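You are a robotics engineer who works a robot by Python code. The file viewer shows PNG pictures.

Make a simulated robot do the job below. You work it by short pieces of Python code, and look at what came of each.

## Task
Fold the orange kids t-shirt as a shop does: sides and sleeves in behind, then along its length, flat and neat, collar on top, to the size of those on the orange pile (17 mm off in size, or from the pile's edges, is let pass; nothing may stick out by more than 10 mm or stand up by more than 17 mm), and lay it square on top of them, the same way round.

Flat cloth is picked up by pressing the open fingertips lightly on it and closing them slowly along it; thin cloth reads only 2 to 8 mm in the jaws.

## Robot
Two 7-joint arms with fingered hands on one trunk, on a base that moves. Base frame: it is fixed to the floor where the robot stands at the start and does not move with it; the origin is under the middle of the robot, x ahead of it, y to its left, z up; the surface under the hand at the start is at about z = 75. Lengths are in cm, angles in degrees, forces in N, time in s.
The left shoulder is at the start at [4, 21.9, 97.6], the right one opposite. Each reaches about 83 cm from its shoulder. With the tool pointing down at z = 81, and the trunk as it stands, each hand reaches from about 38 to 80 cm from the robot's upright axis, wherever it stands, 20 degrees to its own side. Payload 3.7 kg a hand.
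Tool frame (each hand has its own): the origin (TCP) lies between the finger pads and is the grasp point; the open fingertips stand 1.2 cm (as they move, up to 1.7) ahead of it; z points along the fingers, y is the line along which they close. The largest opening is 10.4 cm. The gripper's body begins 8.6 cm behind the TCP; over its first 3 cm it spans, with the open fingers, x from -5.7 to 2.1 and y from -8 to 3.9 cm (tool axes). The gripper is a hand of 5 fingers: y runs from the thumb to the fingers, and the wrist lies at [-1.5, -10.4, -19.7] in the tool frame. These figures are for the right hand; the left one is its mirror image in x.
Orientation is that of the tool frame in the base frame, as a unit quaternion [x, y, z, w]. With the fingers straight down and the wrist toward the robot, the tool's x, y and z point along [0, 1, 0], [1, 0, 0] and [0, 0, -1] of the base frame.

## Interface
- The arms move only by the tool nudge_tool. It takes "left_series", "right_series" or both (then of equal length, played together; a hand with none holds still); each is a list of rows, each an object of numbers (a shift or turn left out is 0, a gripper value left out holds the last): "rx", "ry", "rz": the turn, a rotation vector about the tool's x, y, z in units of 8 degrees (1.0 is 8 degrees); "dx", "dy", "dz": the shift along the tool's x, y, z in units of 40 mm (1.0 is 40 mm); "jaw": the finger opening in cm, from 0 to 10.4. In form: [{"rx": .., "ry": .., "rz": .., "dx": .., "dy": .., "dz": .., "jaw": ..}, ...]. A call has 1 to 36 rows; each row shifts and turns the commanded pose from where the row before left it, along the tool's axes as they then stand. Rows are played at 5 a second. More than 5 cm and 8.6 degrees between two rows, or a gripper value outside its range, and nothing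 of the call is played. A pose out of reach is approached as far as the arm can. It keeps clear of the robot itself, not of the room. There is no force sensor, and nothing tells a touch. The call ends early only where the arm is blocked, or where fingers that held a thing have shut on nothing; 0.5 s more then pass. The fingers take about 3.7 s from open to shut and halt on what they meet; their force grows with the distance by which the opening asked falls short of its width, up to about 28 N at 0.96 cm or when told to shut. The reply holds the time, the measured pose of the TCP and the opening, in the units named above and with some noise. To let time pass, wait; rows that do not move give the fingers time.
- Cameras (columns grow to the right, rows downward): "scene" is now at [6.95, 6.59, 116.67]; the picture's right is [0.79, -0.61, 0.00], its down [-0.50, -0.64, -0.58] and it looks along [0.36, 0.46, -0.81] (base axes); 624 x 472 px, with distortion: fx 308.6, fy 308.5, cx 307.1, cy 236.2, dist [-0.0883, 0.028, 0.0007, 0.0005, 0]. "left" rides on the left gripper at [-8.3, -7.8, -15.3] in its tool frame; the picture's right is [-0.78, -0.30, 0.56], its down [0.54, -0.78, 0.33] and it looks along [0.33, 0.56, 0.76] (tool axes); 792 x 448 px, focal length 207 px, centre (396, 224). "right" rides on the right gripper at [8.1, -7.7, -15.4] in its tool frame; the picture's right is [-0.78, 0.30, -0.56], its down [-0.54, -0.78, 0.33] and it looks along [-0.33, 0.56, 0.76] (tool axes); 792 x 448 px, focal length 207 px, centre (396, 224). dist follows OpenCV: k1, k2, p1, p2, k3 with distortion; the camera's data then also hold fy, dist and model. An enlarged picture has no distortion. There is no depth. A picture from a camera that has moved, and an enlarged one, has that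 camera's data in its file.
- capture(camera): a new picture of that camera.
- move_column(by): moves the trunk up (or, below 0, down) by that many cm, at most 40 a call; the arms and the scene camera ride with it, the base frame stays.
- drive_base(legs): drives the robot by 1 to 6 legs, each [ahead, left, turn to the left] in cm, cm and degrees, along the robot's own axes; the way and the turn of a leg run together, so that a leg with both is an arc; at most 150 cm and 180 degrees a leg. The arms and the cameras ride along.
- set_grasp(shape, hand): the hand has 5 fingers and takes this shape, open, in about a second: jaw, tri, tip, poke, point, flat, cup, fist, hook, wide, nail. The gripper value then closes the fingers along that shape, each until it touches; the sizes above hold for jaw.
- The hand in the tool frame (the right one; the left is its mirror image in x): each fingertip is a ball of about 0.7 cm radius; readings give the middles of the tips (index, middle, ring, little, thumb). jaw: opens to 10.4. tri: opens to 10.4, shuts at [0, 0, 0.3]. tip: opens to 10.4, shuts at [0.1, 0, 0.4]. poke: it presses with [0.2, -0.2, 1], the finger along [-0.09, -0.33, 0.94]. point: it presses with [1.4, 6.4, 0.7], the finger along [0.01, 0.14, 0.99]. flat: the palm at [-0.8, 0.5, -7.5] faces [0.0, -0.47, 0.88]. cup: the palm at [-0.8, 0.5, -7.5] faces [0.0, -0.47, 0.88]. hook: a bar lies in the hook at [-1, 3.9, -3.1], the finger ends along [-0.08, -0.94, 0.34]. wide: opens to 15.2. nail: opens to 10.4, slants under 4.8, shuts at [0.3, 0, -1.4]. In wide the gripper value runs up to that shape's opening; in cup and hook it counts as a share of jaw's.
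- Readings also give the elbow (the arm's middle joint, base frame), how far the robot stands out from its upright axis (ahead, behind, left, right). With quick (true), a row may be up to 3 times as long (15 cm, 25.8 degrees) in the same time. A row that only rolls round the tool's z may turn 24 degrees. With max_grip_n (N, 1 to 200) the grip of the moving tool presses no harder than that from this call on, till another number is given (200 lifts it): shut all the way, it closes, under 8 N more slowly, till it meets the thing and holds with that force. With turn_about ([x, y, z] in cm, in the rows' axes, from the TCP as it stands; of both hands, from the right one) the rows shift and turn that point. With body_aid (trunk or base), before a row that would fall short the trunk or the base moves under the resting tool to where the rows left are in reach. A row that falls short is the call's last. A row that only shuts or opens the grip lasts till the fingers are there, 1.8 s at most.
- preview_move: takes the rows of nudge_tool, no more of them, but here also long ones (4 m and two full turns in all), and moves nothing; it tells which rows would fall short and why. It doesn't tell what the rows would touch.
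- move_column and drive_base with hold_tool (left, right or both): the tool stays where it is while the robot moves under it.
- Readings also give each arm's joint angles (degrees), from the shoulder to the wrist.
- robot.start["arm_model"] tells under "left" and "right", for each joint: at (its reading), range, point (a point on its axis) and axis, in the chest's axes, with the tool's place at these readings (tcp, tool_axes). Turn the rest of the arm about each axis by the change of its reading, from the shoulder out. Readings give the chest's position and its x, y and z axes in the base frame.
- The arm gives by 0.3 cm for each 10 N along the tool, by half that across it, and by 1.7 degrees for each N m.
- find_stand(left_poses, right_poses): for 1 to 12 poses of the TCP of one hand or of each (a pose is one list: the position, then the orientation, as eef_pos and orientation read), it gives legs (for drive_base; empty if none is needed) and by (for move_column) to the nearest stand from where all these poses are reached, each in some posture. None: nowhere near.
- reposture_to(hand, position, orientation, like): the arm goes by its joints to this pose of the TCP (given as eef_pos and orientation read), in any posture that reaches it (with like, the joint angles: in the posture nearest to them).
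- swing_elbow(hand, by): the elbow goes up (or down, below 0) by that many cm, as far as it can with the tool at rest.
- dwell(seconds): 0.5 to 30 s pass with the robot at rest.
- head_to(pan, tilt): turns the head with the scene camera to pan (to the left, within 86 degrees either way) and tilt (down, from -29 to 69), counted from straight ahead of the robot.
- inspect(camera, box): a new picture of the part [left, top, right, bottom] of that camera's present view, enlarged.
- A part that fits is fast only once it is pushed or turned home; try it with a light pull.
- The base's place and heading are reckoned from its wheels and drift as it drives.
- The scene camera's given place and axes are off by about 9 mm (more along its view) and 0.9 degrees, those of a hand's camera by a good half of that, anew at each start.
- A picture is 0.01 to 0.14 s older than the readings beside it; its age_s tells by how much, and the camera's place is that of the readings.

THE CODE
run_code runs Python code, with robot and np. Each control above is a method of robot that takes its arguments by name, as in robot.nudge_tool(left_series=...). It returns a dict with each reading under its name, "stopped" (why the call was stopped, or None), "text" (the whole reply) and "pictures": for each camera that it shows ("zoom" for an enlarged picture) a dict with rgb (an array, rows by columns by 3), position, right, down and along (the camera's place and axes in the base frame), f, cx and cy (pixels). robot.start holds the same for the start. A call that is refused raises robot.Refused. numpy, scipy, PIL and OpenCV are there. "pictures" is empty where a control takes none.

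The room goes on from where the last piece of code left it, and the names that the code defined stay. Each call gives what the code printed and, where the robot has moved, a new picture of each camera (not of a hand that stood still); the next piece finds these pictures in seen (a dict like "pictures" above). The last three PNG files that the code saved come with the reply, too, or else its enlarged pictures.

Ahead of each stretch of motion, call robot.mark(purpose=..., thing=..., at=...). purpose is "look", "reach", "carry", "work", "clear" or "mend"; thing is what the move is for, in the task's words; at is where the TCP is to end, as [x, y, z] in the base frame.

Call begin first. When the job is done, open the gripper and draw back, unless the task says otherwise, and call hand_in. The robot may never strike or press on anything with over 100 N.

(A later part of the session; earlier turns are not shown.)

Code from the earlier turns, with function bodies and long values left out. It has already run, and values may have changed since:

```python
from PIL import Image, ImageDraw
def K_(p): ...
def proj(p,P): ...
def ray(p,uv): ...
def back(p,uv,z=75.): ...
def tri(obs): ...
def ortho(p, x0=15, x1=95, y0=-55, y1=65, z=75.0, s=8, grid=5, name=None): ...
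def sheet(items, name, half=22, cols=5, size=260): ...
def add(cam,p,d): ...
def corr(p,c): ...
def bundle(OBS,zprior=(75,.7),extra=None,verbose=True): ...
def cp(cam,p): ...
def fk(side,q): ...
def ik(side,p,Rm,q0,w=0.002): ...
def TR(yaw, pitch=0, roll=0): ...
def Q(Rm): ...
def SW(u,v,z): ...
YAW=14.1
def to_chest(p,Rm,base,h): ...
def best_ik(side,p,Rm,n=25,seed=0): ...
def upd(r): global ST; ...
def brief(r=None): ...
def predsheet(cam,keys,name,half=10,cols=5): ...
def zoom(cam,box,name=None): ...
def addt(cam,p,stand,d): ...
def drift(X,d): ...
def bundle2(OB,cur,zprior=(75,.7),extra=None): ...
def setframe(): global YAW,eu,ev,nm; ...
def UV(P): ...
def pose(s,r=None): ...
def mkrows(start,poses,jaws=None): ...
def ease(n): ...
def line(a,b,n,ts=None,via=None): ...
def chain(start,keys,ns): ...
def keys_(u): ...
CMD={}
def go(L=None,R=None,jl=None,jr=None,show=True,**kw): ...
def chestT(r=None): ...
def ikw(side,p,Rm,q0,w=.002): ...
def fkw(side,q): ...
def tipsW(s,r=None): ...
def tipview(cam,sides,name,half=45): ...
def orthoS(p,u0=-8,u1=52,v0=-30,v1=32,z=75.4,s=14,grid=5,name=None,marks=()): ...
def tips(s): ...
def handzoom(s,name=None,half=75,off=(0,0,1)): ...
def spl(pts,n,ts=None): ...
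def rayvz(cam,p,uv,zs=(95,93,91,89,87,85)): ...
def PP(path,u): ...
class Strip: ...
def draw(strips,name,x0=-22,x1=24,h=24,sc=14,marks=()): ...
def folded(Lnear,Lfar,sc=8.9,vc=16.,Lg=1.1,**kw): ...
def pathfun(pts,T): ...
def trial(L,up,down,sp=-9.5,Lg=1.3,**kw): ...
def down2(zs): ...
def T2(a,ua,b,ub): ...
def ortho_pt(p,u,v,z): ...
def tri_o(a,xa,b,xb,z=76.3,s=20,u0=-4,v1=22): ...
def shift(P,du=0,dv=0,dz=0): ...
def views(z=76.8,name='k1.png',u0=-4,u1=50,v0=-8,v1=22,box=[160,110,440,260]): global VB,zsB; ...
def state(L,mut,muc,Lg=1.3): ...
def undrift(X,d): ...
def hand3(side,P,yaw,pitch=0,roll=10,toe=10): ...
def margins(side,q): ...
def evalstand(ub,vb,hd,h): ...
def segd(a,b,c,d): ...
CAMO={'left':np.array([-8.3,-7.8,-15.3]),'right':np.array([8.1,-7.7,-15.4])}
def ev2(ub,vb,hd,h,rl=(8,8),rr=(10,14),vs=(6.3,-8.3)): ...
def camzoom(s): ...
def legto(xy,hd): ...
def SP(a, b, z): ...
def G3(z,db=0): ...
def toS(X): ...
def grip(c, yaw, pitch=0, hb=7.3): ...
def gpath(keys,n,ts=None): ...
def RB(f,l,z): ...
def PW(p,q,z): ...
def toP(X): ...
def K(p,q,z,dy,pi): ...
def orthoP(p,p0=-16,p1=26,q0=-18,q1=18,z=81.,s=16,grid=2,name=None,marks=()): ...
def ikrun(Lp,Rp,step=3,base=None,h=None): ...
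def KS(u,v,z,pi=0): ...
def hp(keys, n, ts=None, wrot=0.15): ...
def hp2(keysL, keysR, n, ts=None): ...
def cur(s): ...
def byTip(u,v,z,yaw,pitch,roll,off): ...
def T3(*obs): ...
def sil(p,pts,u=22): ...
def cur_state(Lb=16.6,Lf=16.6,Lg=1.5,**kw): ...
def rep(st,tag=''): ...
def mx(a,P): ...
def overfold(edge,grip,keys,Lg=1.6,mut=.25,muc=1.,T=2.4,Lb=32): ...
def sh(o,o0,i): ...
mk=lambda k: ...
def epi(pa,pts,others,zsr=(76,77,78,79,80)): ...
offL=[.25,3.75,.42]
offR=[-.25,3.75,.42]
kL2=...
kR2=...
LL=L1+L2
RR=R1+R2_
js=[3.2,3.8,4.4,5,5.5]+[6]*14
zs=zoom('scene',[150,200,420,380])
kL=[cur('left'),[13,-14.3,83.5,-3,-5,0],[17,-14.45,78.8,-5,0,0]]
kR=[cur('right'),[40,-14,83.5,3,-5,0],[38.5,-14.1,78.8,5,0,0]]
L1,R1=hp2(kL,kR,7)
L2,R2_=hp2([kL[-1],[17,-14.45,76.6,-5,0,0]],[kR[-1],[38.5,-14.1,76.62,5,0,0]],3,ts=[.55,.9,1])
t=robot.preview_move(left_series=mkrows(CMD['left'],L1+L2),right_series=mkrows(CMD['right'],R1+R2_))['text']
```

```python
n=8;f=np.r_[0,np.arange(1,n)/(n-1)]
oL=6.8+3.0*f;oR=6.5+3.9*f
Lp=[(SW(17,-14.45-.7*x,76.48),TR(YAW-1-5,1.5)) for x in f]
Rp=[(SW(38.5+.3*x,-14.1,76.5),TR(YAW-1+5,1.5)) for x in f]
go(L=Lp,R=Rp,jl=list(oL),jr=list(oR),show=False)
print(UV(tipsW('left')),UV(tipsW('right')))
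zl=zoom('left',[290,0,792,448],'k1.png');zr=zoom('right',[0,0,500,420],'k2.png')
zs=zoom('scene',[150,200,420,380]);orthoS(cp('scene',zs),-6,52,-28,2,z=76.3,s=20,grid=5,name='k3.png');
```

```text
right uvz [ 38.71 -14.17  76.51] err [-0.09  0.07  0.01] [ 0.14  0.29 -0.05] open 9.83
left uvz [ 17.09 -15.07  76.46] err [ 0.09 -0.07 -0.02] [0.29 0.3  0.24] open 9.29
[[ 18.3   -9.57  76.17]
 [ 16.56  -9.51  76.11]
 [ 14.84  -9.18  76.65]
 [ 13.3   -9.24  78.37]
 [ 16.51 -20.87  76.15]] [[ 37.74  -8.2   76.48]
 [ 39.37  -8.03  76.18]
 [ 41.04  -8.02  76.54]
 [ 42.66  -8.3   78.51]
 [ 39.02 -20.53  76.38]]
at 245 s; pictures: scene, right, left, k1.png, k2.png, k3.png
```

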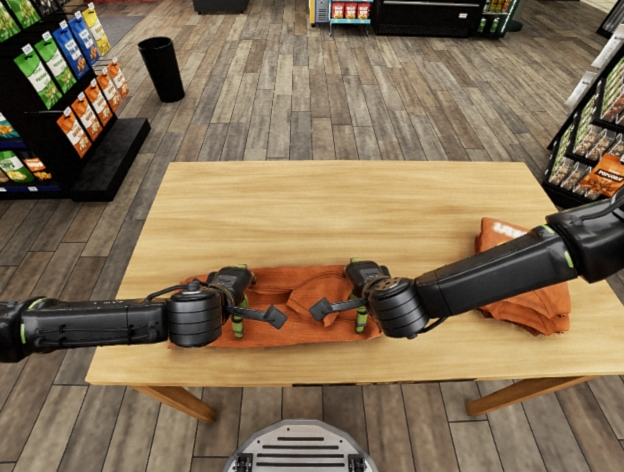

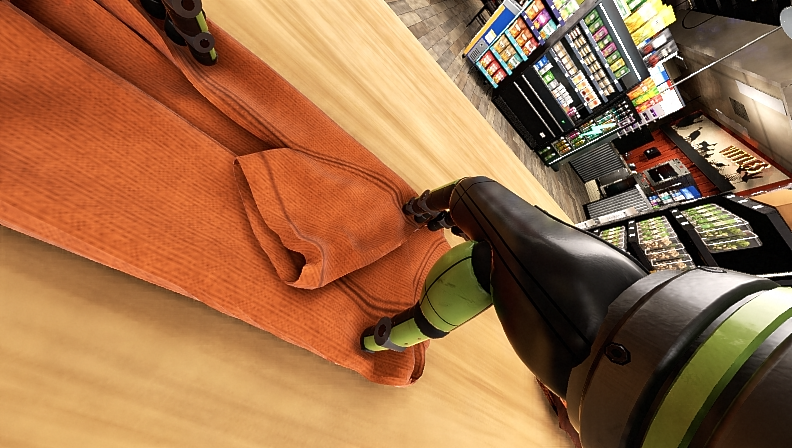

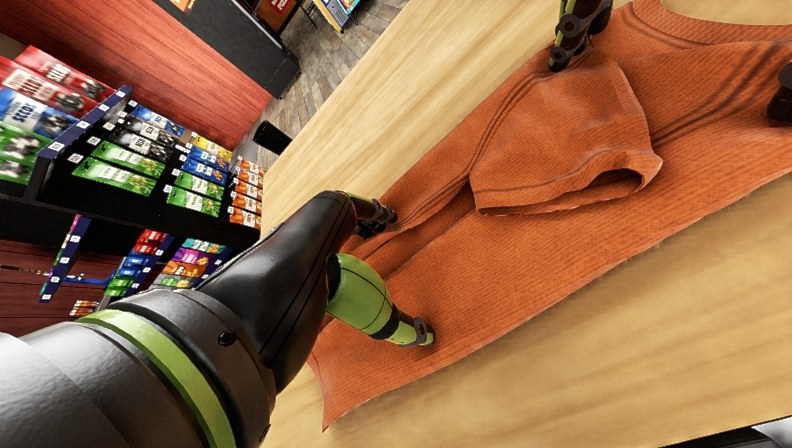

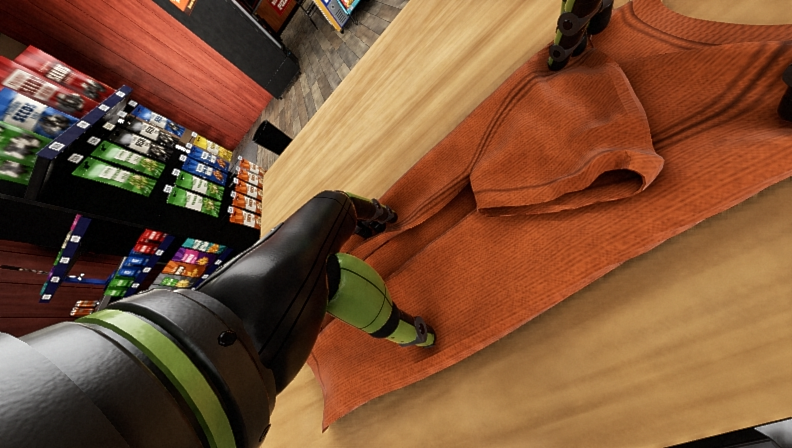

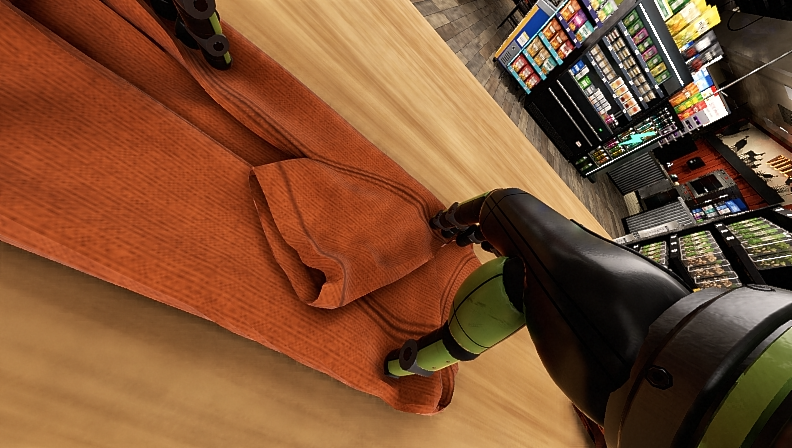

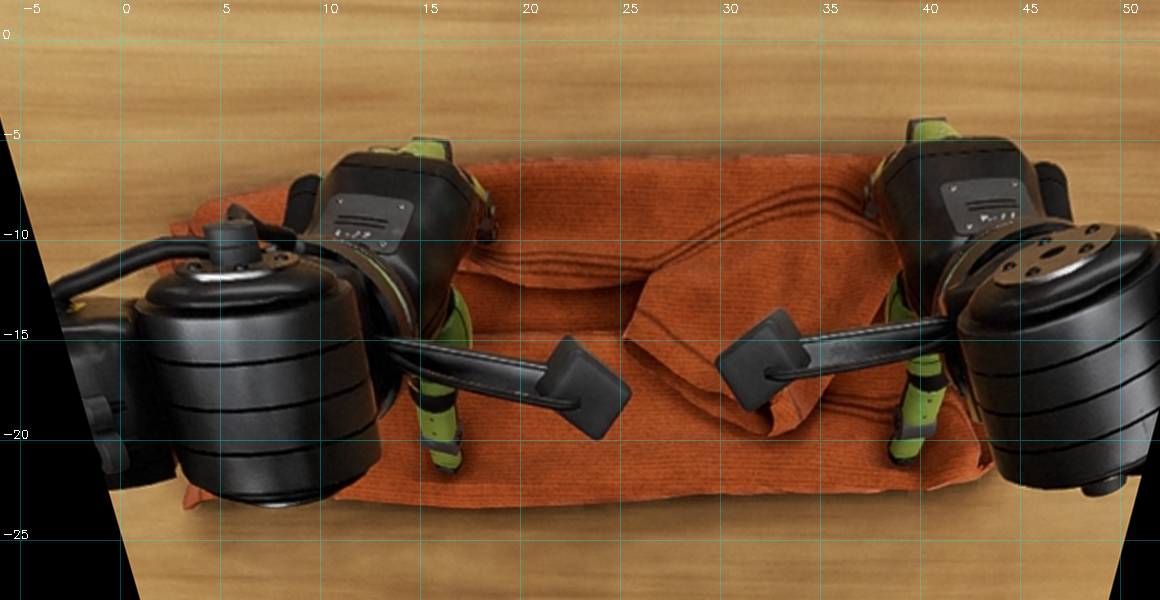

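```python
def fix_fingers(u,vf,o,z,yaw,pi): return (SW(u,vf-(o/2+.75),z),TR(YAW-1+yaw,pi))
seqL=[(9.8,76.9,-1),(9.1,77.0,-2),(8.5,76.9,-1),(8.5,76.4,1.5),(8.5,76.2,2),(8.9,76.2,2),(9.3,76.2,2),(9.7,76.2,2),(10.1,76.2,2),(10.1,76.2,2)]
seqR=[(10.4,76.9,-1),(9.2,77.0,-2),(8.2,76.9,-1),(8.2,76.4,2),(8.2,76.2,3),(8.75,76.2,3),(9.3,76.2,3),(9.85,76.2,3),(10.4,76.2,3),(10.4,76.2,3)]
Lp=[fix_fingers(17,-9.5,o,z,-5,p) for o,z,p in seqL];Rp=[fix_fingers(38.8,-8.15,o,z,5,p) for o,z,p in seqR]
go(L=Lp,R=Rp,jl=[s[0] for s in seqL],jr=[s[0] for s in seqR],show=False)
print(UV(tipsW('left')),UV(tipsW('right')))
zs=zoom('scene',[150,200,420,380]);orthoS(cp('scene',zs),-6,52,-28,2,z=76.3,s=20,grid=5,name='k3.png');
```

```text
right uvz [ 38.71 -14.12  76.36] err [-0.04  0.09  0.16] [ 0.08  0.31 -0.05] open 9.83
left uvz [ 17.07 -15.27  76.26] err [ 0.05 -0.07  0.06] [0.04 0.05 0.08] open 10.34
[[ 18.31  -9.58  76.2 ]
 [ 16.58  -9.2   76.19]
 [ 14.87  -9.18  76.45]
 [ 13.31  -9.38  78.38]
 [ 16.5  -21.58  76.08]] [[ 37.64  -8.27  76.36]
 [ 39.33  -8.15  76.29]
 [ 41.18  -8.02  76.58]
 [ 42.65  -8.3   78.5 ]
 [ 39.1  -20.69  76.19]]
at 249 s; pictures: scene, left, k3.png
```

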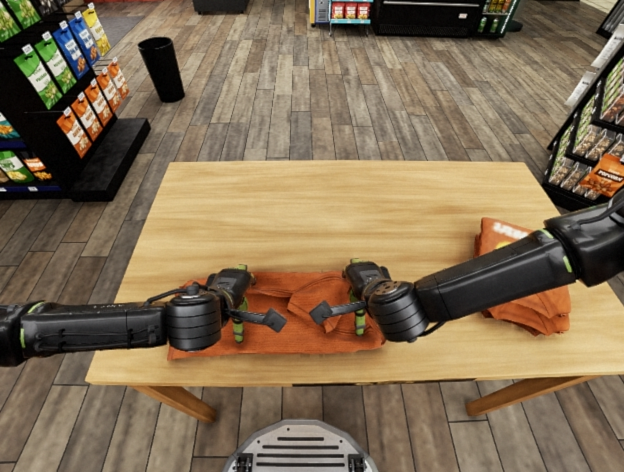

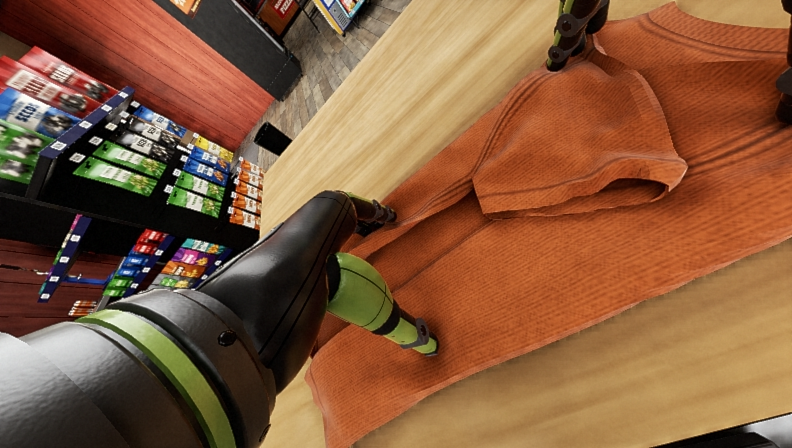

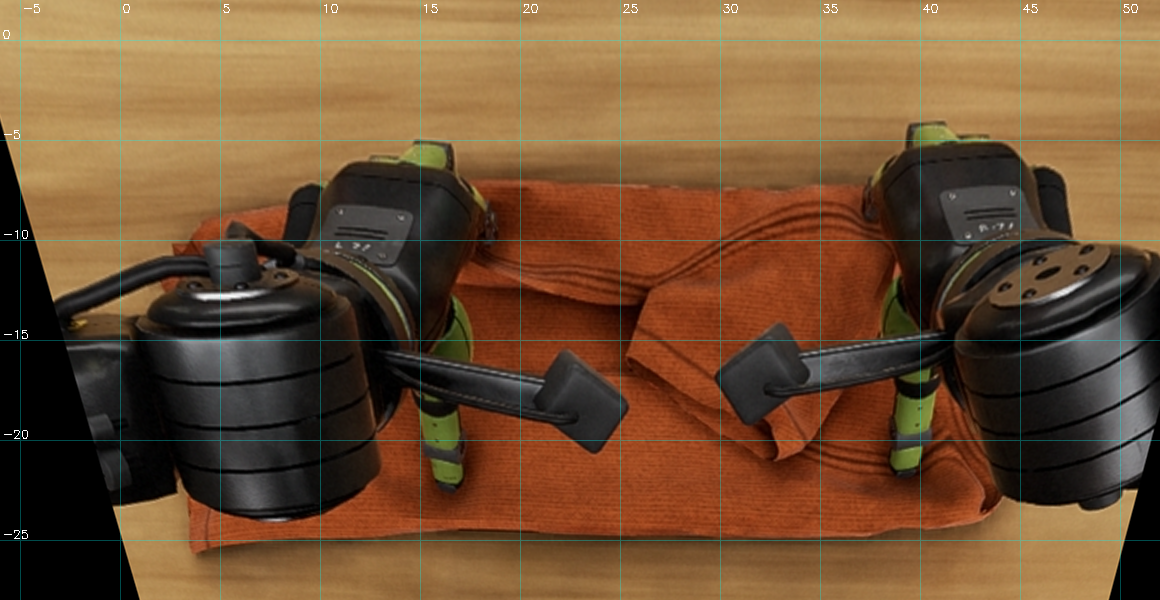

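```python
cl,cr=cur('left'),cur('right')
kL=[cl,[17,-15.3,79,-5,1,0],[14,-15.5,84.5,-4,0,0],[9,-15,88,-3,0,0]]
kR=[cr,[38.9,-14.1,79.2,5,1,0],[43,-12,86.5,0,0,0],[58,-3,92,-16,-4,0]]
L1,R1=hp2(kL,kR,14)
t=robot.preview_move(left_series=mkrows(CMD['left'],L1),right_series=mkrows(CMD['right'],R1))['text'];print(t[:100],mx(CMD['right'],R1))
robot.mark(purpose='mend',thing='top shirt of the orange pile (push it back square)',at=list(R1[-1][0]))
js=[10.1,10.1,10.1,10.1,9.5,8.9,8.3,7.7,7.1,6.5,6,6,6,6];jr=[10.4]*4+js[4:]
go(L=L1,R=R1,jl=js,jr=jr,show=False)
zs=zoom('scene',[150,200,420,380]);orthoS(cp('scene',zs),-6,52,-30,0,z=76.3,s=20,grid=5,name='k1.png')
zp=zoom('scene',[440,200,600,350],'k2.png');zr=zoom('right',[380,280,620,448],'k3.png')
```

```text
every row is in reach
left fingertips at the last pose, as now bent (base frame): [[35.8, 43.4, 87.5 (np.float64(2.8), np.float64(2.36))
right uvz [57.87 -3.08 91.97] err [-0.11  0.11 -0.03] [ 0.18  0.05 -0.12] open 6.1
left uvz [  9.12 -14.94  87.96] err [ 0.09 -0.11 -0.04] [ 0.25 -0.06 -0.22] open 5.94
at 255 s; pictures: scene, right, left, k1.png, k2.png, k3.png
```

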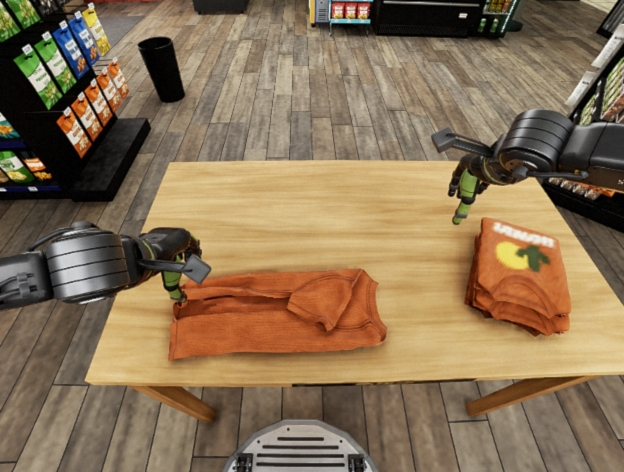

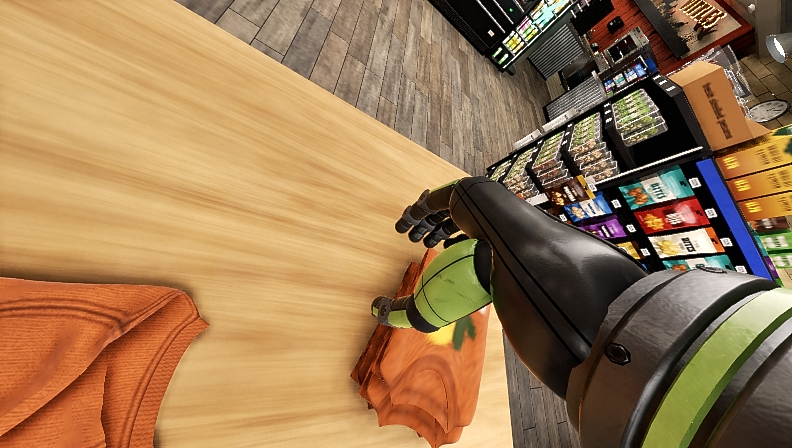

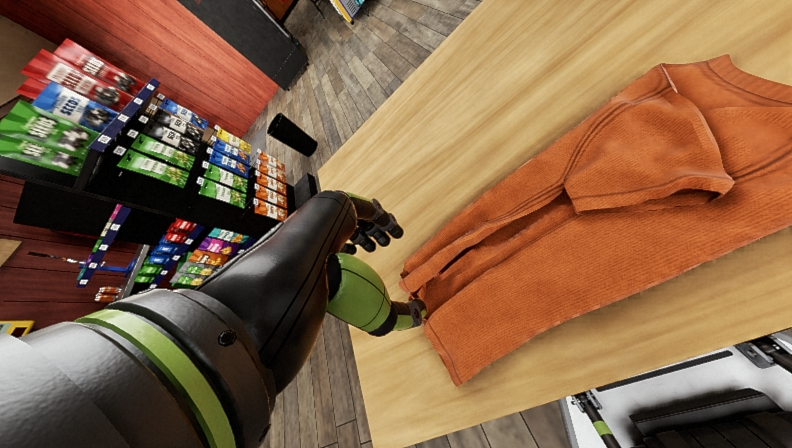

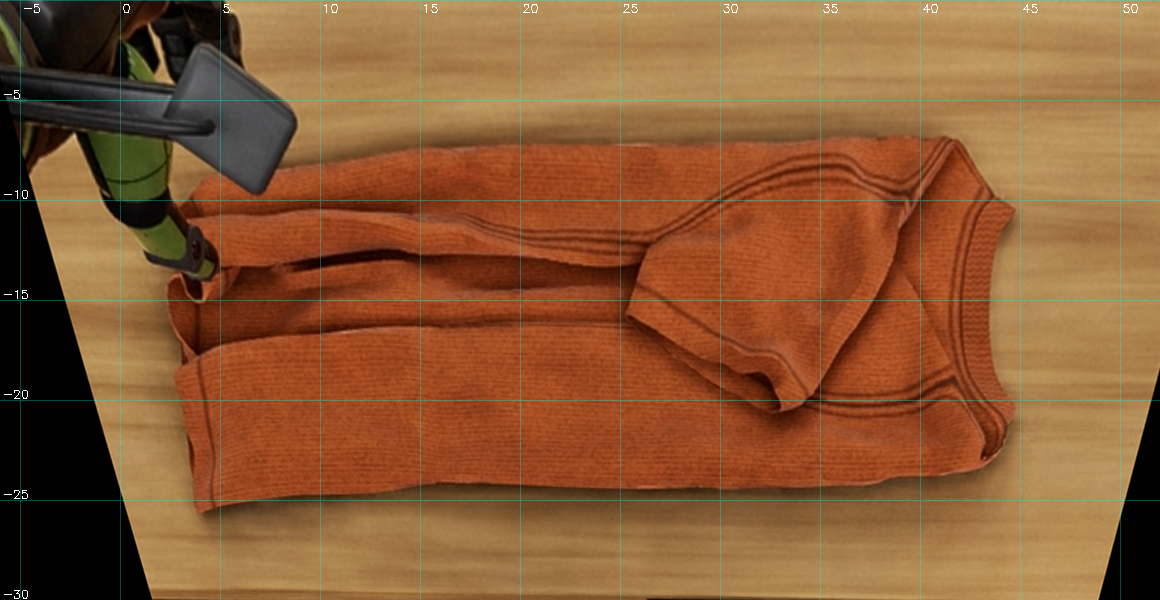

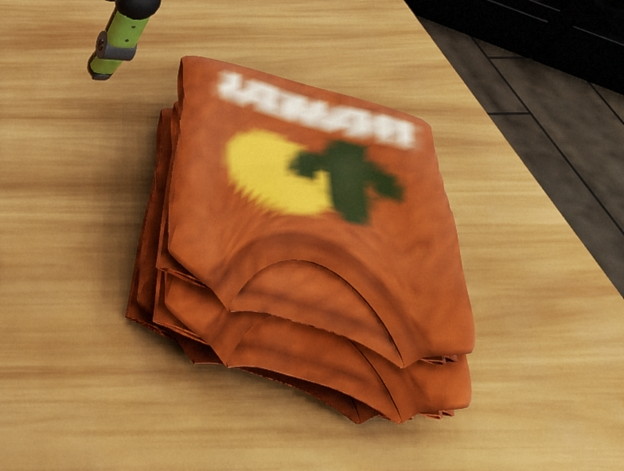

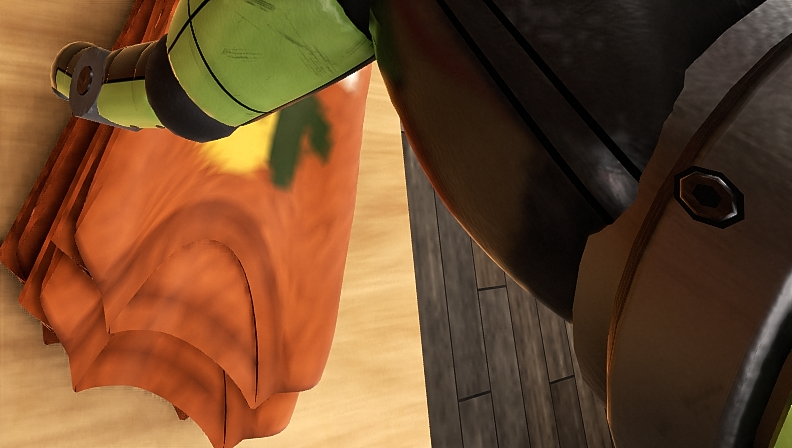

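```python
zr=zoom('right',[330,235,520,448],'k3.png')
P_=cp('scene',zp);R_=cp('right',zr)
zp2=zoom('scene',[455,210,580,340],'k2.png');P2=cp('scene',zp2)
A=orthoS(P2,56,92,-28,8,z=81,s=22,grid=2);B=orthoS(R_,56,92,-28,8,z=81,s=22,grid=2)
Image.fromarray(np.hstack([A,B])).save('k1.png')
```

```text
at 255 s; pictures: k3.png, k2.png, k1.png
```

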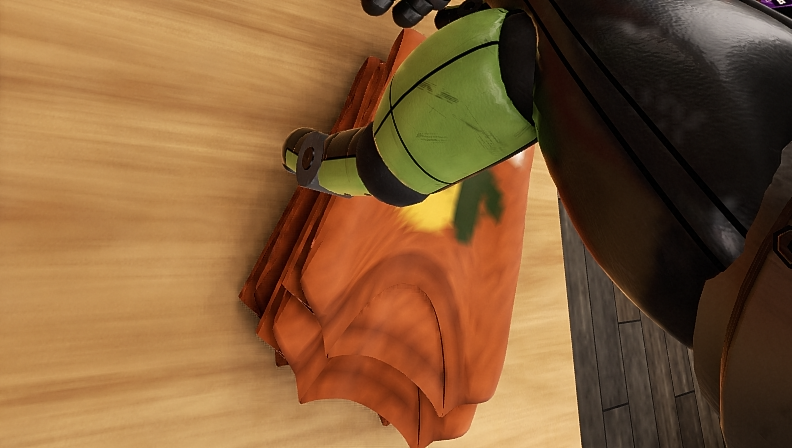

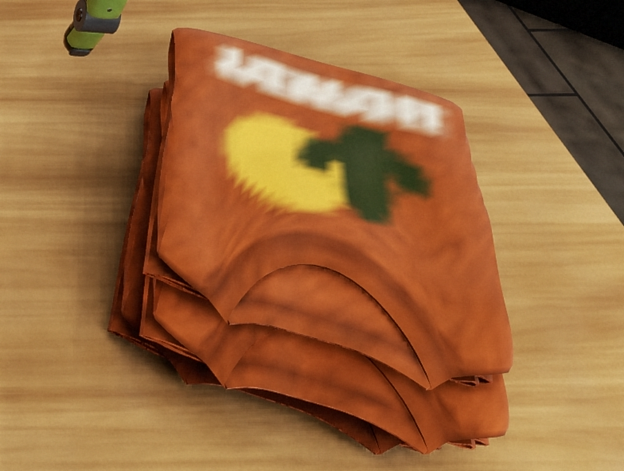

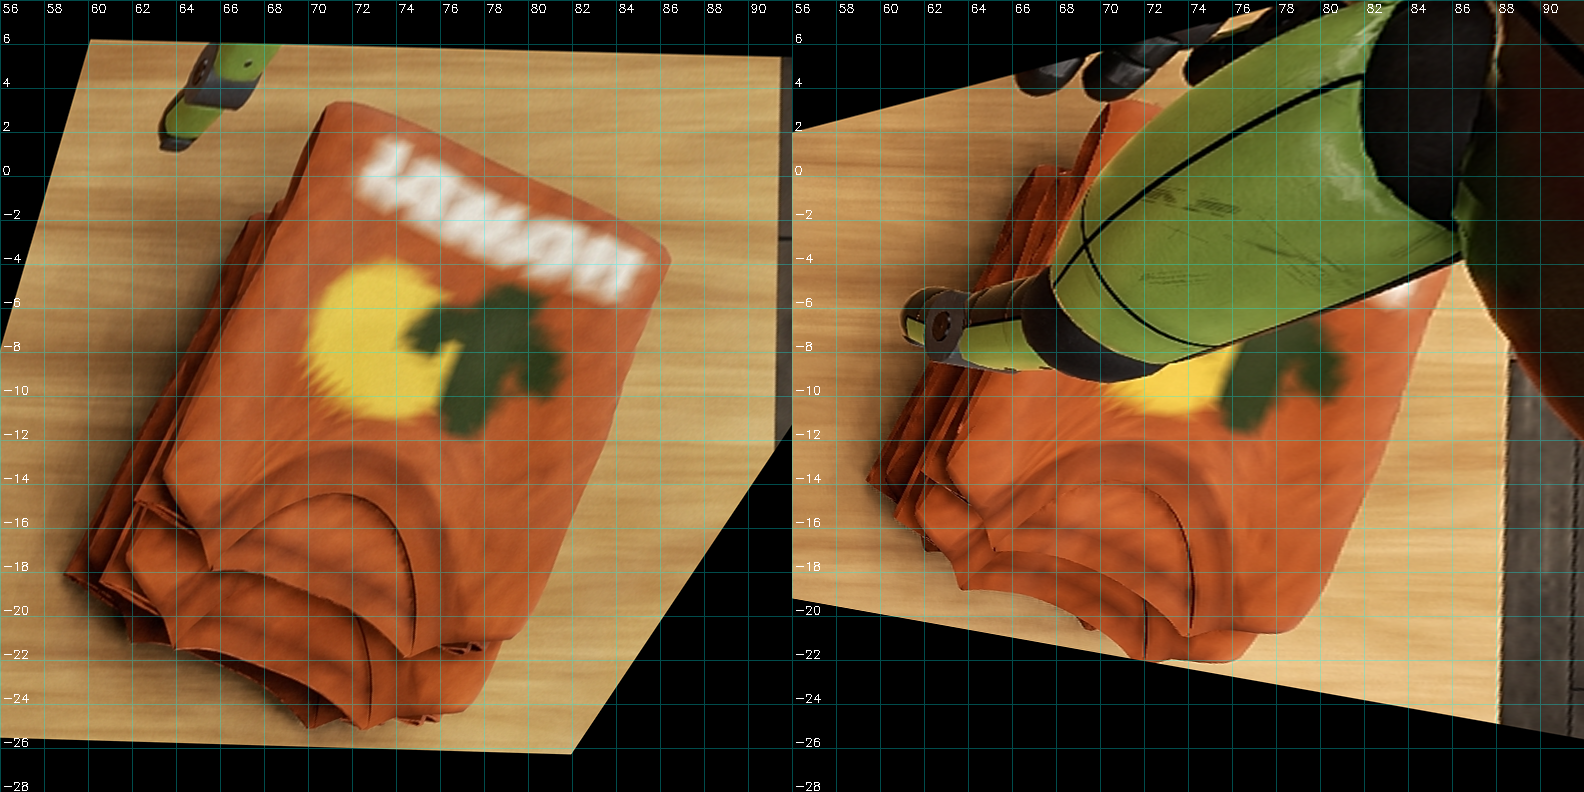

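```python
pts={'top neckL':((229,323),(328,357)),'top neckR':((429,391),(440,417)),'mid neckL':((225,388),(301,403)),'mid neckR':((425,454),(416,452)),
'bot neckR':((380,455),(386,425)),'bot neckL':((186,383),(277,365)),'top cornerL':((157,250),(299,279)),'mid cornerL':((152,313),(273,328)),'top lowL':((143,273),(282,285)),'mid lowL':((139,335),(256,334)),'bot lowL':((108,329),(238,295)),'top farL':((173,30),(405,29)),'bot farL':((150,90),(368,58))}
PP={}
for k,(a,b) in pts.items():
    PP[k]=T3((P2,a),(R_,b));print(k,PP[k])
for k in('neckL','cornerL','lowL'):
    d=PP['top '+k][0]-PP['mid '+k][0];print(k,'top-mid',d,'p %.1f q %.1f'%(d[0]*.375+d[1]*.927,-d[0]*.927+d[1]*.375))
for k in('neckL','lowL'):
    d=PP['mid '+k][0]-PP['bot '+k][0];print(k,'mid-bot',d,'p %.1f q %.1f'%(d[0]*.375+d[1]*.927,-d[0]*.927+d[1]*.375))
```

```text
top neckL (array([ 66.13, -17.47,  80.04]), np.float64(3.7))
top neckR (array([ 75.2 , -21.61,  79.9 ]), np.float64(4.0))
mid neckL (array([ 65.81, -20.3 ,  77.89]), np.float64(3.5))
mid neckR (array([ 75.04, -24.18,  77.76]), np.float64(3.3))
bot neckR (array([ 74.19, -23.51,  75.7 ]), np.float64(4.2))
bot neckL (array([ 65.09, -19.11,  75.8 ]), np.float64(3.8))
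top cornerL (array([ 63.25, -13.31,  80.93]), np.float64(4.4))
mid cornerL (array([ 62.91, -16.15,  78.82]), np.float64(3.0))
top lowL (array([ 62.95, -13.92,  79.4 ]), np.float64(3.5))
mid lowL (array([ 62.55, -16.81,  77.4 ]), np.float64(3.0))
bot lowL (array([ 62.08, -15.38,  75.22]), np.float64(4.5))
top farL (array([71.16,  3.51, 80.52]), np.float64(1.7))
bot farL (array([70.6 ,  1.58, 76.46]), np.float64(2.9))
neckL top-mid [0.32 2.83 2.15] p 2.7 q 0.8
cornerL top-mid [0.34 2.84 2.11] p 2.8 q 0.7
lowL top-mid [0.4  2.89 2.  ] p 2.8 q 0.7
neckL mid-bot [ 0.72 -1.19  2.09] p -0.8 q -1.1
lowL mid-bot [ 0.47 -1.43  2.18] p -1.1 q -1.0
at 255 s; pictures: none, as the robot has not moved
```

```python
ep=np.array([np.sin(np.radians(24)),np.cos(np.radians(24))]);eq=np.array([-ep[1],ep[0]])
FE=np.array([78.85,-.15])
off3=[-1.05,3.75,.40]
def ft(p,q,z,pi=-20,yaw=-23): x=FE+p*ep+q*eq;return byTip(x[0],x[1],z,yaw,pi,0,off3)
kR=[cur('right'),ft(1.5,4,88,-12,-21),ft(2.6,.5,83.5),ft(2.3,.15,80.6),ft(1.5,.15,80.25)]
_,R1=hp2([cur('left')]*5,kR,13)
_,R2_=hp2([cur('left')]*2,[kR[-1],ft(-1.0,-.05,80.25)],6)
RR=R1+R2_
t=robot.preview_move(right_series=mkrows(CMD['right'],RR))['text'];print(t[:400],mx(CMD['right'],RR))
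if t.startswith('every row'):
    go(R=RR,jr=[6]*len(RR),show=False)
    print(UV(tipsW('right')));brief()
    zr=zoom('right',[280,180,600,448],'k1.png')
```

```text
every row is in reach
right fingertips at the last pose, as now bent (base frame): [[59.8, -19.6, 80.2], [59.5, -21.3, 80.2], [59.4, -22.9, 80.6], [59.7, -24.6, 81.6], [52.8, -18.8, 82.9]] (np.float64(2.5), np.float64(4.43))
right uvz [76.06 -3.83 81.81] err [-0.1   0.07 -0.1 ] [ 0.04 -0.12 -0.36] open 6.1
left uvz [  9.18 -14.93  87.94] err [ 0.11 -0.16 -0.06] [ 0.25 -0.06 -0.22] open 5.97
[[76.86 -0.5  80.12]
 [78.43 -1.24 80.06]
 [79.97 -1.72 80.57]
 [81.73 -1.85 81.62]
 [74.57 -7.2  82.82]]
t 259.2 stopped None base [-4.21, 17.24, 11.2] chest [-4.03, 17.17, 114.67]
left [30.59, 43.1, 87.94] y [0.99 0.15 0.  ] z [ 0.  0. -1.] open 5.97 q [61.3, 60.2, -75.7, 138.2, 36.8, -82.6, 74.7] elbow [5.51, 68.6, 106.79]
   tips [[-0.54, 3.68, 0.47], [1.07, 3.7, 0.42], [2.69, 3.79, 0.02], [4.27, 3.86, -1.22], [-0.01, -3.79, 0.34]]
right [56.43, -19.58, 81.81] y [ 0.92 -0.19 -0.34] z [-0.33  0.07 -0.94] open 6.1 q [95.1, 59.5, -121.0, 67.8, -86.6, 51.7, -147.5] elbow [26.38, -26.0, 115.3]
   tips [[0.64, 3.74, 0.44], [-1.09, 3.74, 0.51], [-2.69, 3.75, -0.04], [-4.35, 3.96, -1.24], [-0.03, -3.81, 0.3]]
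at 259 s; pictures: scene, right, k1.png
```

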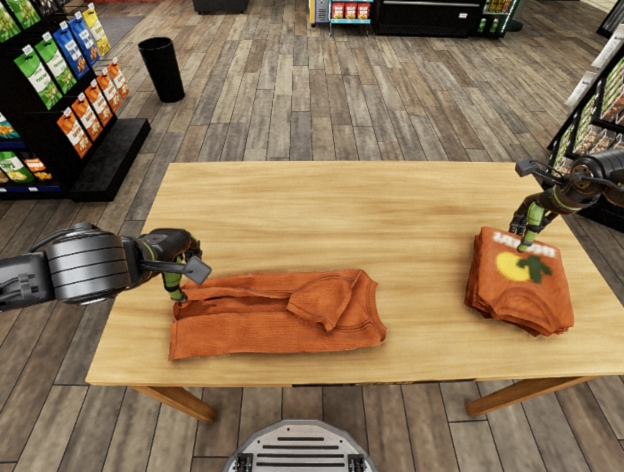

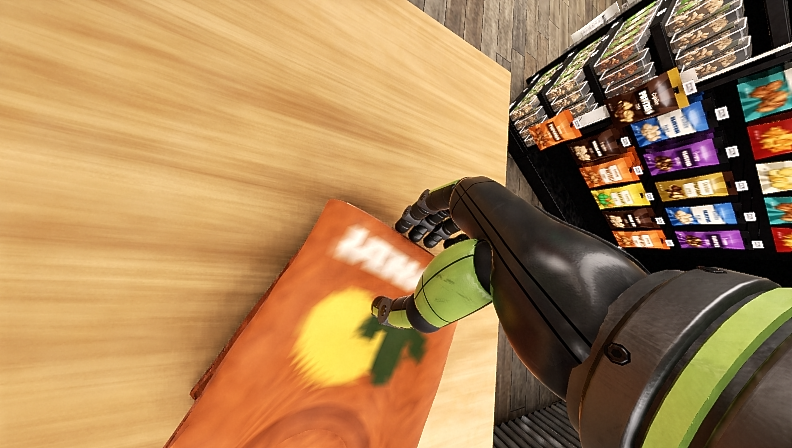

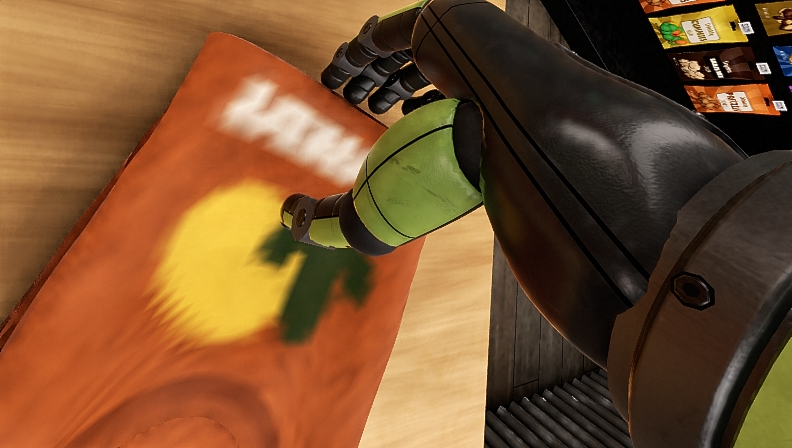

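```python
zp3=zoom('scene',[455,210,580,340],'k2.png');P3=cp('scene',zp3)
A=orthoS(P2,56,92,-28,8,z=80,s=22,grid=2);B=orthoS(P3,56,92,-28,8,z=80,s=22,grid=2)
Image.fromarray(np.hstack([A,B])).save('k1.png')
```

```text
at 259 s; pictures: k2.png, k1.png
```

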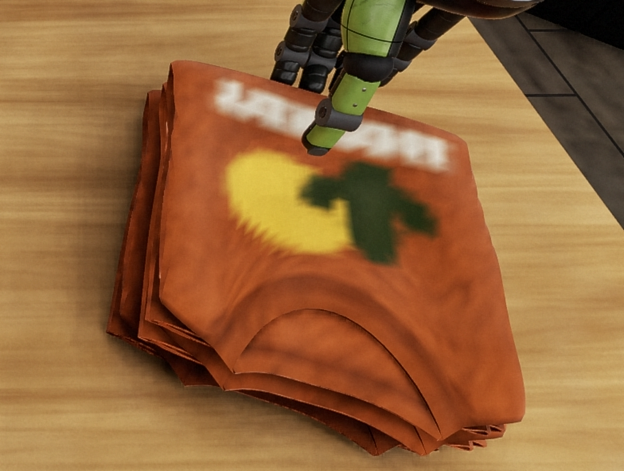

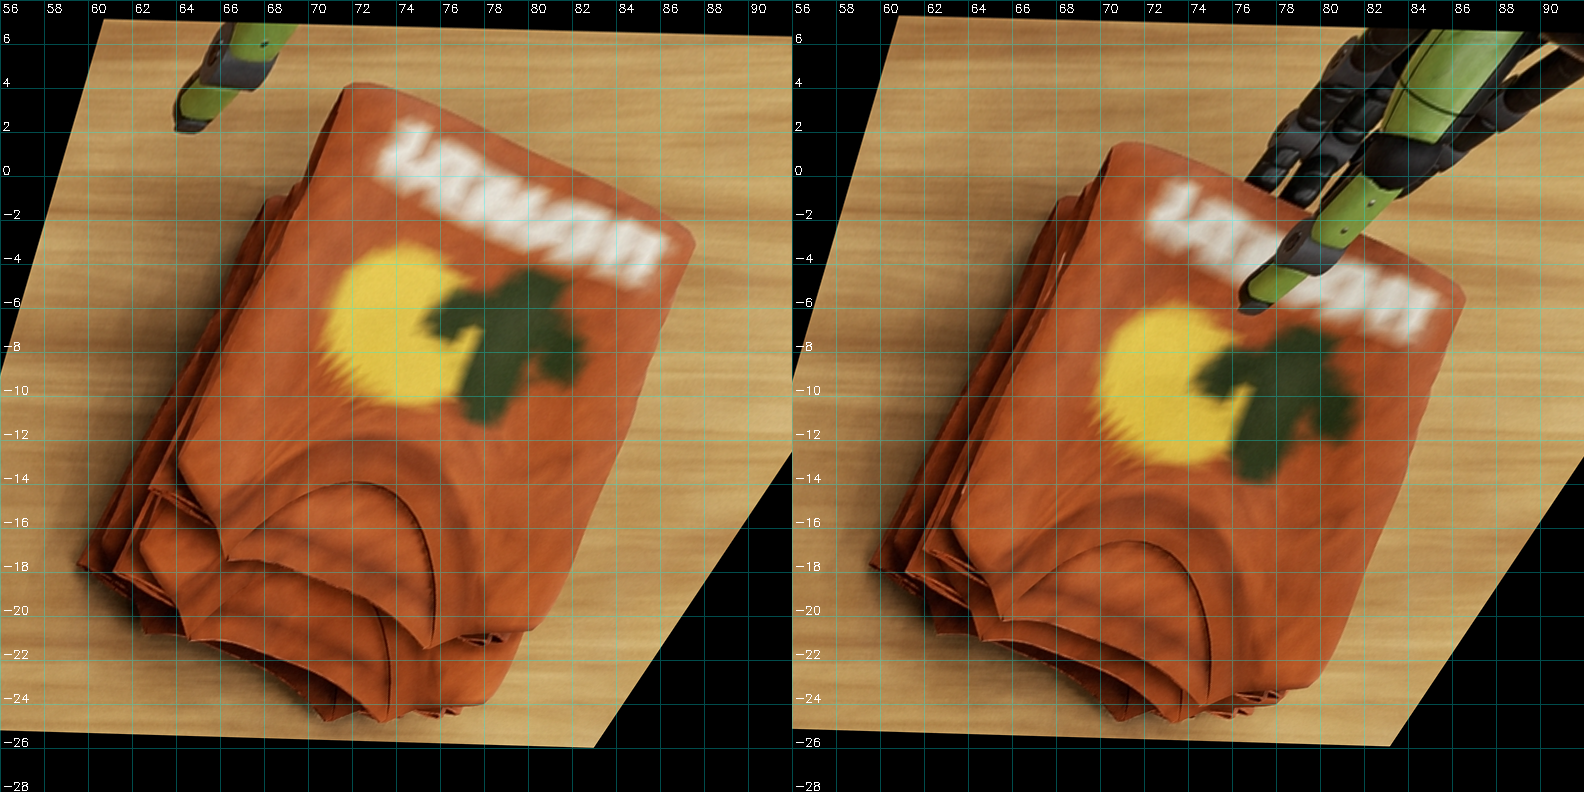

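```python
def rotpose(f,zl=76.22,zr=76.38):
    ph=86*f;a=np.array([np.cos(np.radians(3.2+ph)),np.sin(np.radians(3.2+ph))])
    Lc=np.array([11,-17.0])+np.array([15.2*f,2.2*f]);Rc=Lc+24*a
    return [*Lc,zl,-38+ph,2,0],[*Rc,zr,-58+ph,0,0]
def clear(Lp,Rp):
    # nearest approach of the hand cameras to the other hand's camera and body
    def body(s,P):
        sg=1 if s=='right' else -1
        pts=np.array([[x*sg,y,z] for x in(-5.8,-1.5,2.4) for y,z in[(5.5,0),(7,-5),(5,-9),(3.9,-12),(-5.5,0),(-6.8,-6),(-8,-11),(-2,-14)]]+[[-1.5*sg+a,-10.4+b,-19.7+c] for a,b,c in[(4.5,0,0),(-4.5,0,0),(0,4.5,0),(0,-4.5,0),(0,0,4)]])
        return P[0]+pts@P[1].T
    o=[]
    for l,r in zip(Lp,Rp):
        cl_=l[0]+l[1]@CAMO['left'];cr_=r[0]+r[1]@CAMO['right'];bl_,br_=body('left',l),body('right',r)
        o.append([np.linalg.norm(cl_-cr_),np.linalg.norm(br_-cl_,axis=1).min(),np.linalg.norm(bl_-cr_,axis=1).min(),np.linalg.norm(bl_[:,None]-br_[None],axis=2).min()])
    return np.min(o,0).round(1)
a0,b0=rotpose(0)
kR=[cur('right'),ft(.6,0,80.6),ft(1.6,1,84.5,-16),[66,-5,89,-32,-8,0],[45,-13,86,-52,0,0],[b0[0],b0[1],79.3,-58,0,0]]
cl=cur('left');kL=[cl,cl,cl,[9.3,-15.3,87.5,-8,0,0],[10.4,-16.5,84,-30,1,0],[a0[0],a0[1],79.3,-38,2,0]]
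L1,R1=hp2(kL,kR,20)
L2,R2_=hp2([kL[-1],a0],[kR[-1],b0],3,ts=[.55,.9,1])
fs=ease(22);L3=mk([rotpose(f)[0] for f in fs]);R3=mk([rotpose(f)[1] for f in fs])
LL=L1+L2;RR=R1+R2_
print(mx(CMD['left'],LL+L3),mx(CMD['right'],RR+R3),clear(LL+L3,RR+R3))
print(robot.preview_move(left_series=mkrows(CMD['left'],LL[1::2]+[LL[-1]]+L3),right_series=mkrows(CMD['right'],RR[1::2]+[RR[-1]]+R3))['text'][:500])
ikrun(LL+L3,RR+R3,step=4)
```

```text
(np.float64(1.69), np.float64(5.17)) (np.float64(3.71), np.float64(5.17)) [20.  12.4 10.2 11.4]
every row is in reach
left fingertips at the last pose, as now bent (base frame): [[36.9, 29.5, 76.0], [35.5, 30.3, 76.0], [34.1, 31.2, 76.4], [32.8, 32.0, 77.6], [32.7, 23.3, 75.8]]
right fingertips at the last pose, as now bent (base frame): [[60.4, 34.5, 76.0], [61.5, 33.2, 76.0], [62.6, 32.1, 76.4], [63.8, 31.0, 77.6], [55.1, 29.3, 76.1]]
[ 61.  61. -76. 138.  37. -82.  74.] [ 101.   59. -120.   71.  -91.   53. -143.] 0.01 arms 43.8 cams 54.7
[ 60.  63. -76. 138.  37. -76.  69.] [ 108.   62. -122.  106. -118.   67.  -95.] 0.01 arms 43.8 cams 42.3
[ 59.  66. -79. 136.  38. -62.  55.] [ 102.   44. -119.  121. -124.   89.  -52.] 0.01 arms 39.4 cams 31.1
[ 56.  67. -82. 133.  38. -51.  45.] [  92.   22. -115.  116. -117.  101.  -28.] 0.0 arms 28.1 cams 23.6
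[ 53.  66. -85. 129.  34. -45.  41.] [  84.   10. -115.  107. -117.  102.  -21.] 0.0 arms 22.0 cams 20.0
[ 48.  63. -85. 126.  27. -44.  46.] [  82.   10. -118.  103. -121.   98.  -23.] 0.0 arms 22.0 cams 20.0
[ 44.  56. -81. 128.  17. -59.  61.] [  86.   13. -121.  100. -127.   88.  -38.] 0.01 arms 22.0 cams 20.0
[ 40.  43. -79. 126.   9. -81.  77.] [  88.   14. -123.   90. -131.   70.  -60.] 0.01 arms 22.0 cams 20.0
[  38.   27.  -77.  119.    4. -103.   91.] [  88.   11. -124.   75. -129.   50.  -85.] 0.01 arms 22.0 cams 20.0
[  47.   16.  -84.  109.   13. -115.  113.] [  85.    6. -123.   60. -116.   34. -115.] 0.07 arms 21.5 cams 20.0
[  61.    8.  -97.   99.   34. -115.  137.] [  82.    3. -119.   50. -100.   29. -144.] 0.01 arms 17.7 cams 20.0
[  62.    7.  -97.   98.   36. -115.  139.] [  81.    2. -118.   48.  -98.   29. -149.] 0.01 arms 17.0 cams 20.0
at 259 s; pictures: scene
```

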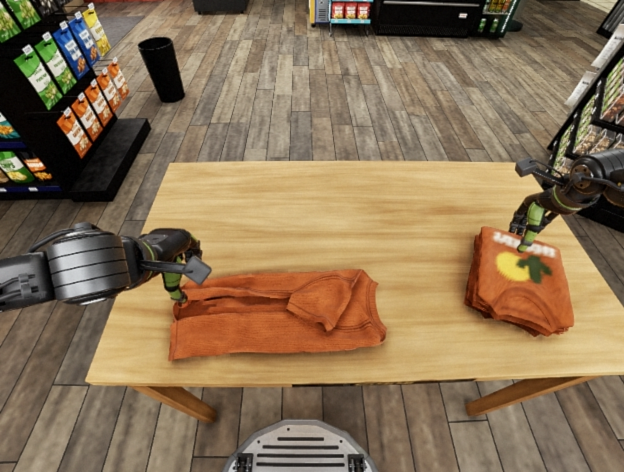

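```python
def rotpose(f,zl=76.15,zr=76.35):
    ph=86*f;a=np.array([np.cos(np.radians(3.2+ph)),np.sin(np.radians(3.2+ph))])
    Lc=np.array([11,-17.3])+np.array([15.4*f,2.4*f]);Rc=Lc+24.5*a+np.array([-a[1],a[0]])*.5
    return [*Lc,zl,-58+ph,0,0],[*Rc,zr,-61+ph,0,0]
a0,b0=rotpose(0)
kR=[cur('right'),ft(.6,0,80.6),ft(1.6,1,84.5,-16),[66,-5,89,-33,-8,0],[45,-13,86,-54,0,0],[b0[0],b0[1],79.3,-61,0,0]]
cl=cur('left');kL=[cl,cl,[9.05,-15.1,87.9,-5,0,0],[9.5,-15.6,87,-20,0,0],[10.4,-16.7,84,-47,0,0],[a0[0],a0[1],79.3,-58,0,0]]
L1,R1=hp2(kL,kR,20)
L2,R2_=hp2([kL[-1],a0],[kR[-1],b0],3,ts=[.55,.9,1])
fs=ease(22);L3=mk([rotpose(f)[0] for f in fs]);R3=mk([rotpose(f)[1] for f in fs])
LL=L1+L2;RR=R1+R2_
print(mx(CMD['left'],LL+L3),mx(CMD['right'],RR+R3),clear(LL+L3,RR+R3))
t=robot.preview_move(left_series=mkrows(CMD['left'],LL[1::2]+[LL[-1]]+L3),right_series=mkrows(CMD['right'],RR[1::2]+[RR[-1]]+R3))['text'];print(t[:200])
if t.startswith('every row'):
    robot.mark(purpose='reach',thing='orange kids t-shirt (to turn it for the length fold)',at=list(RR[-1][0]))
    js=[6]*10+[6.4,6.8,7.2,7.6]+[8]*9
    go(L=LL,R=RR,jl=js,jr=js,show=False)
    print(UV(tipsW('left')),UV(tipsW('right')))
    zp4=zoom('scene',[455,210,580,340],'k1.png')
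```

```text
(np.float64(1.73), np.float64(5.17)) (np.float64(3.69), np.float64(5.17)) [23.2 15.8 11.3 10.1]
every row is in reach
left fingertips at the last pose, as now bent (base frame): [[37.8, 28.2, 75.7], [36.7, 29.5, 75.7], [35.7, 30.8, 76.1], [34.8, 32.1, 77.3], [31.7, 23.8, 75.8]]
right fingertips 
right uvz [ 35.16 -15.43  76.58] err [-0.06  0.27  0.23] [ 0.29 -0.13 -0.12] open 8.18
left uvz [ 11.09 -17.24  76.3 ] err [ 0.08 -0.07  0.15] [ 0.15 -0.06  0.07] open 7.99
[[ 15.42 -15.3   75.89]
 [ 14.61 -13.84  75.88]
 [ 13.6  -12.39  76.2 ]
 [ 13.03 -11.15  77.73]
 [  6.87 -19.63  75.98]] [[ 39.04 -12.74  76.19]
 [ 39.79 -14.22  76.1 ]
 [ 40.73 -15.69  76.56]
 [ 41.27 -16.94  77.9 ]
 [ 31.02 -17.83  76.31]]
at 264 s; pictures: scene, right, left, k1.png
```

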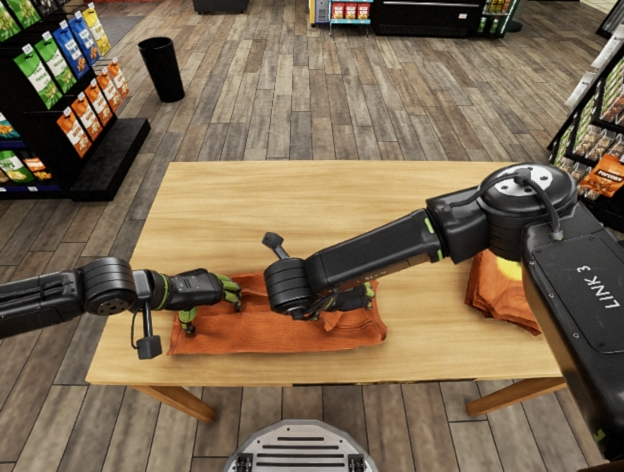

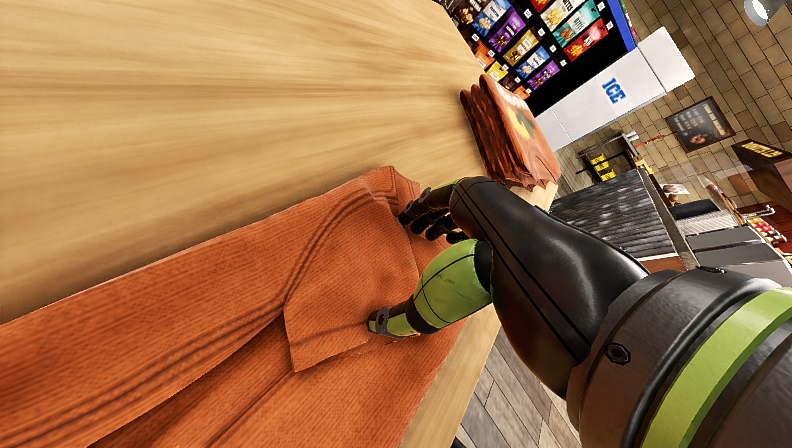

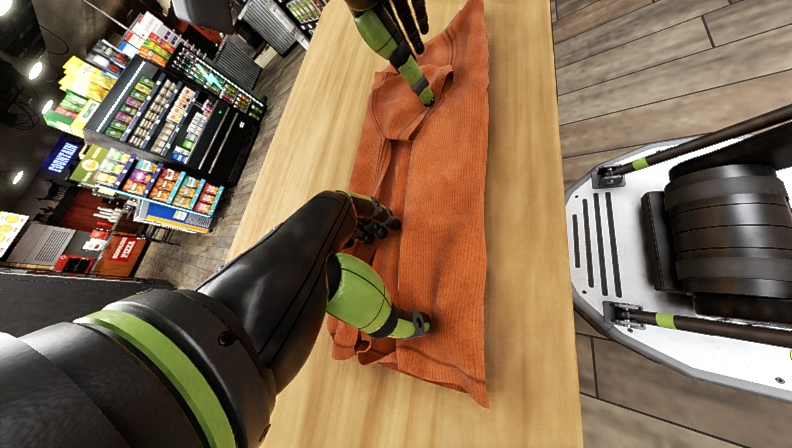

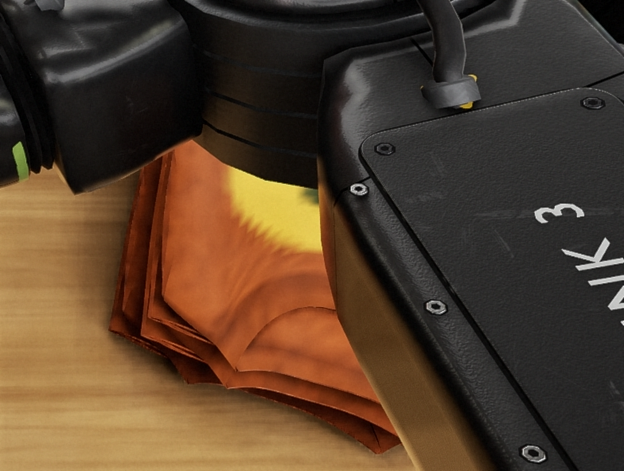

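```python
L3=mk([rotpose(f,76.12,76.33-.17*f)[0] for f in fs]);R3=mk([rotpose(f,76.12,76.33-.17*f)[1] for f in fs])
robot.mark(purpose='work',thing='orange kids t-shirt (turn it, hem toward me)',at=list(R3[-1][0]))
go(L=L3[:10],R=R3[:10],jl=[8]*10,jr=[8]*10,show=False)
print(UV(tipsW('left')),UV(tipsW('right')))
zs=zoom('scene',[150,160,450,385]);orthoS(cp('scene',zs),-6,52,-30,22,z=76.3,s=16,grid=5,name='k1.png');
```

```text
right uvz [35.66  0.1  76.4 ] err [-0.17  0.23  0.14] [ 0.21  0.47 -0.01] open 7.75
left uvz [ 17.78 -16.18  76.26] err [0.07 0.01 0.14] [ 0.1   0.24 -0.09] open 7.13
[[ 19.92 -12.46  75.84]
 [ 18.31 -11.84  75.83]
 [ 16.62 -11.63  76.21]
 [ 15.32 -10.92  77.4 ]
 [ 15.92 -20.21  75.99]] [[37.07  4.61 75.98]
 [38.57  3.9  75.9 ]
 [40.21  3.32 76.36]
 [41.4   2.68 77.7 ]
 [33.62 -4.18 76.13]]
at 267 s; pictures: scene, right, left, k1.png
```

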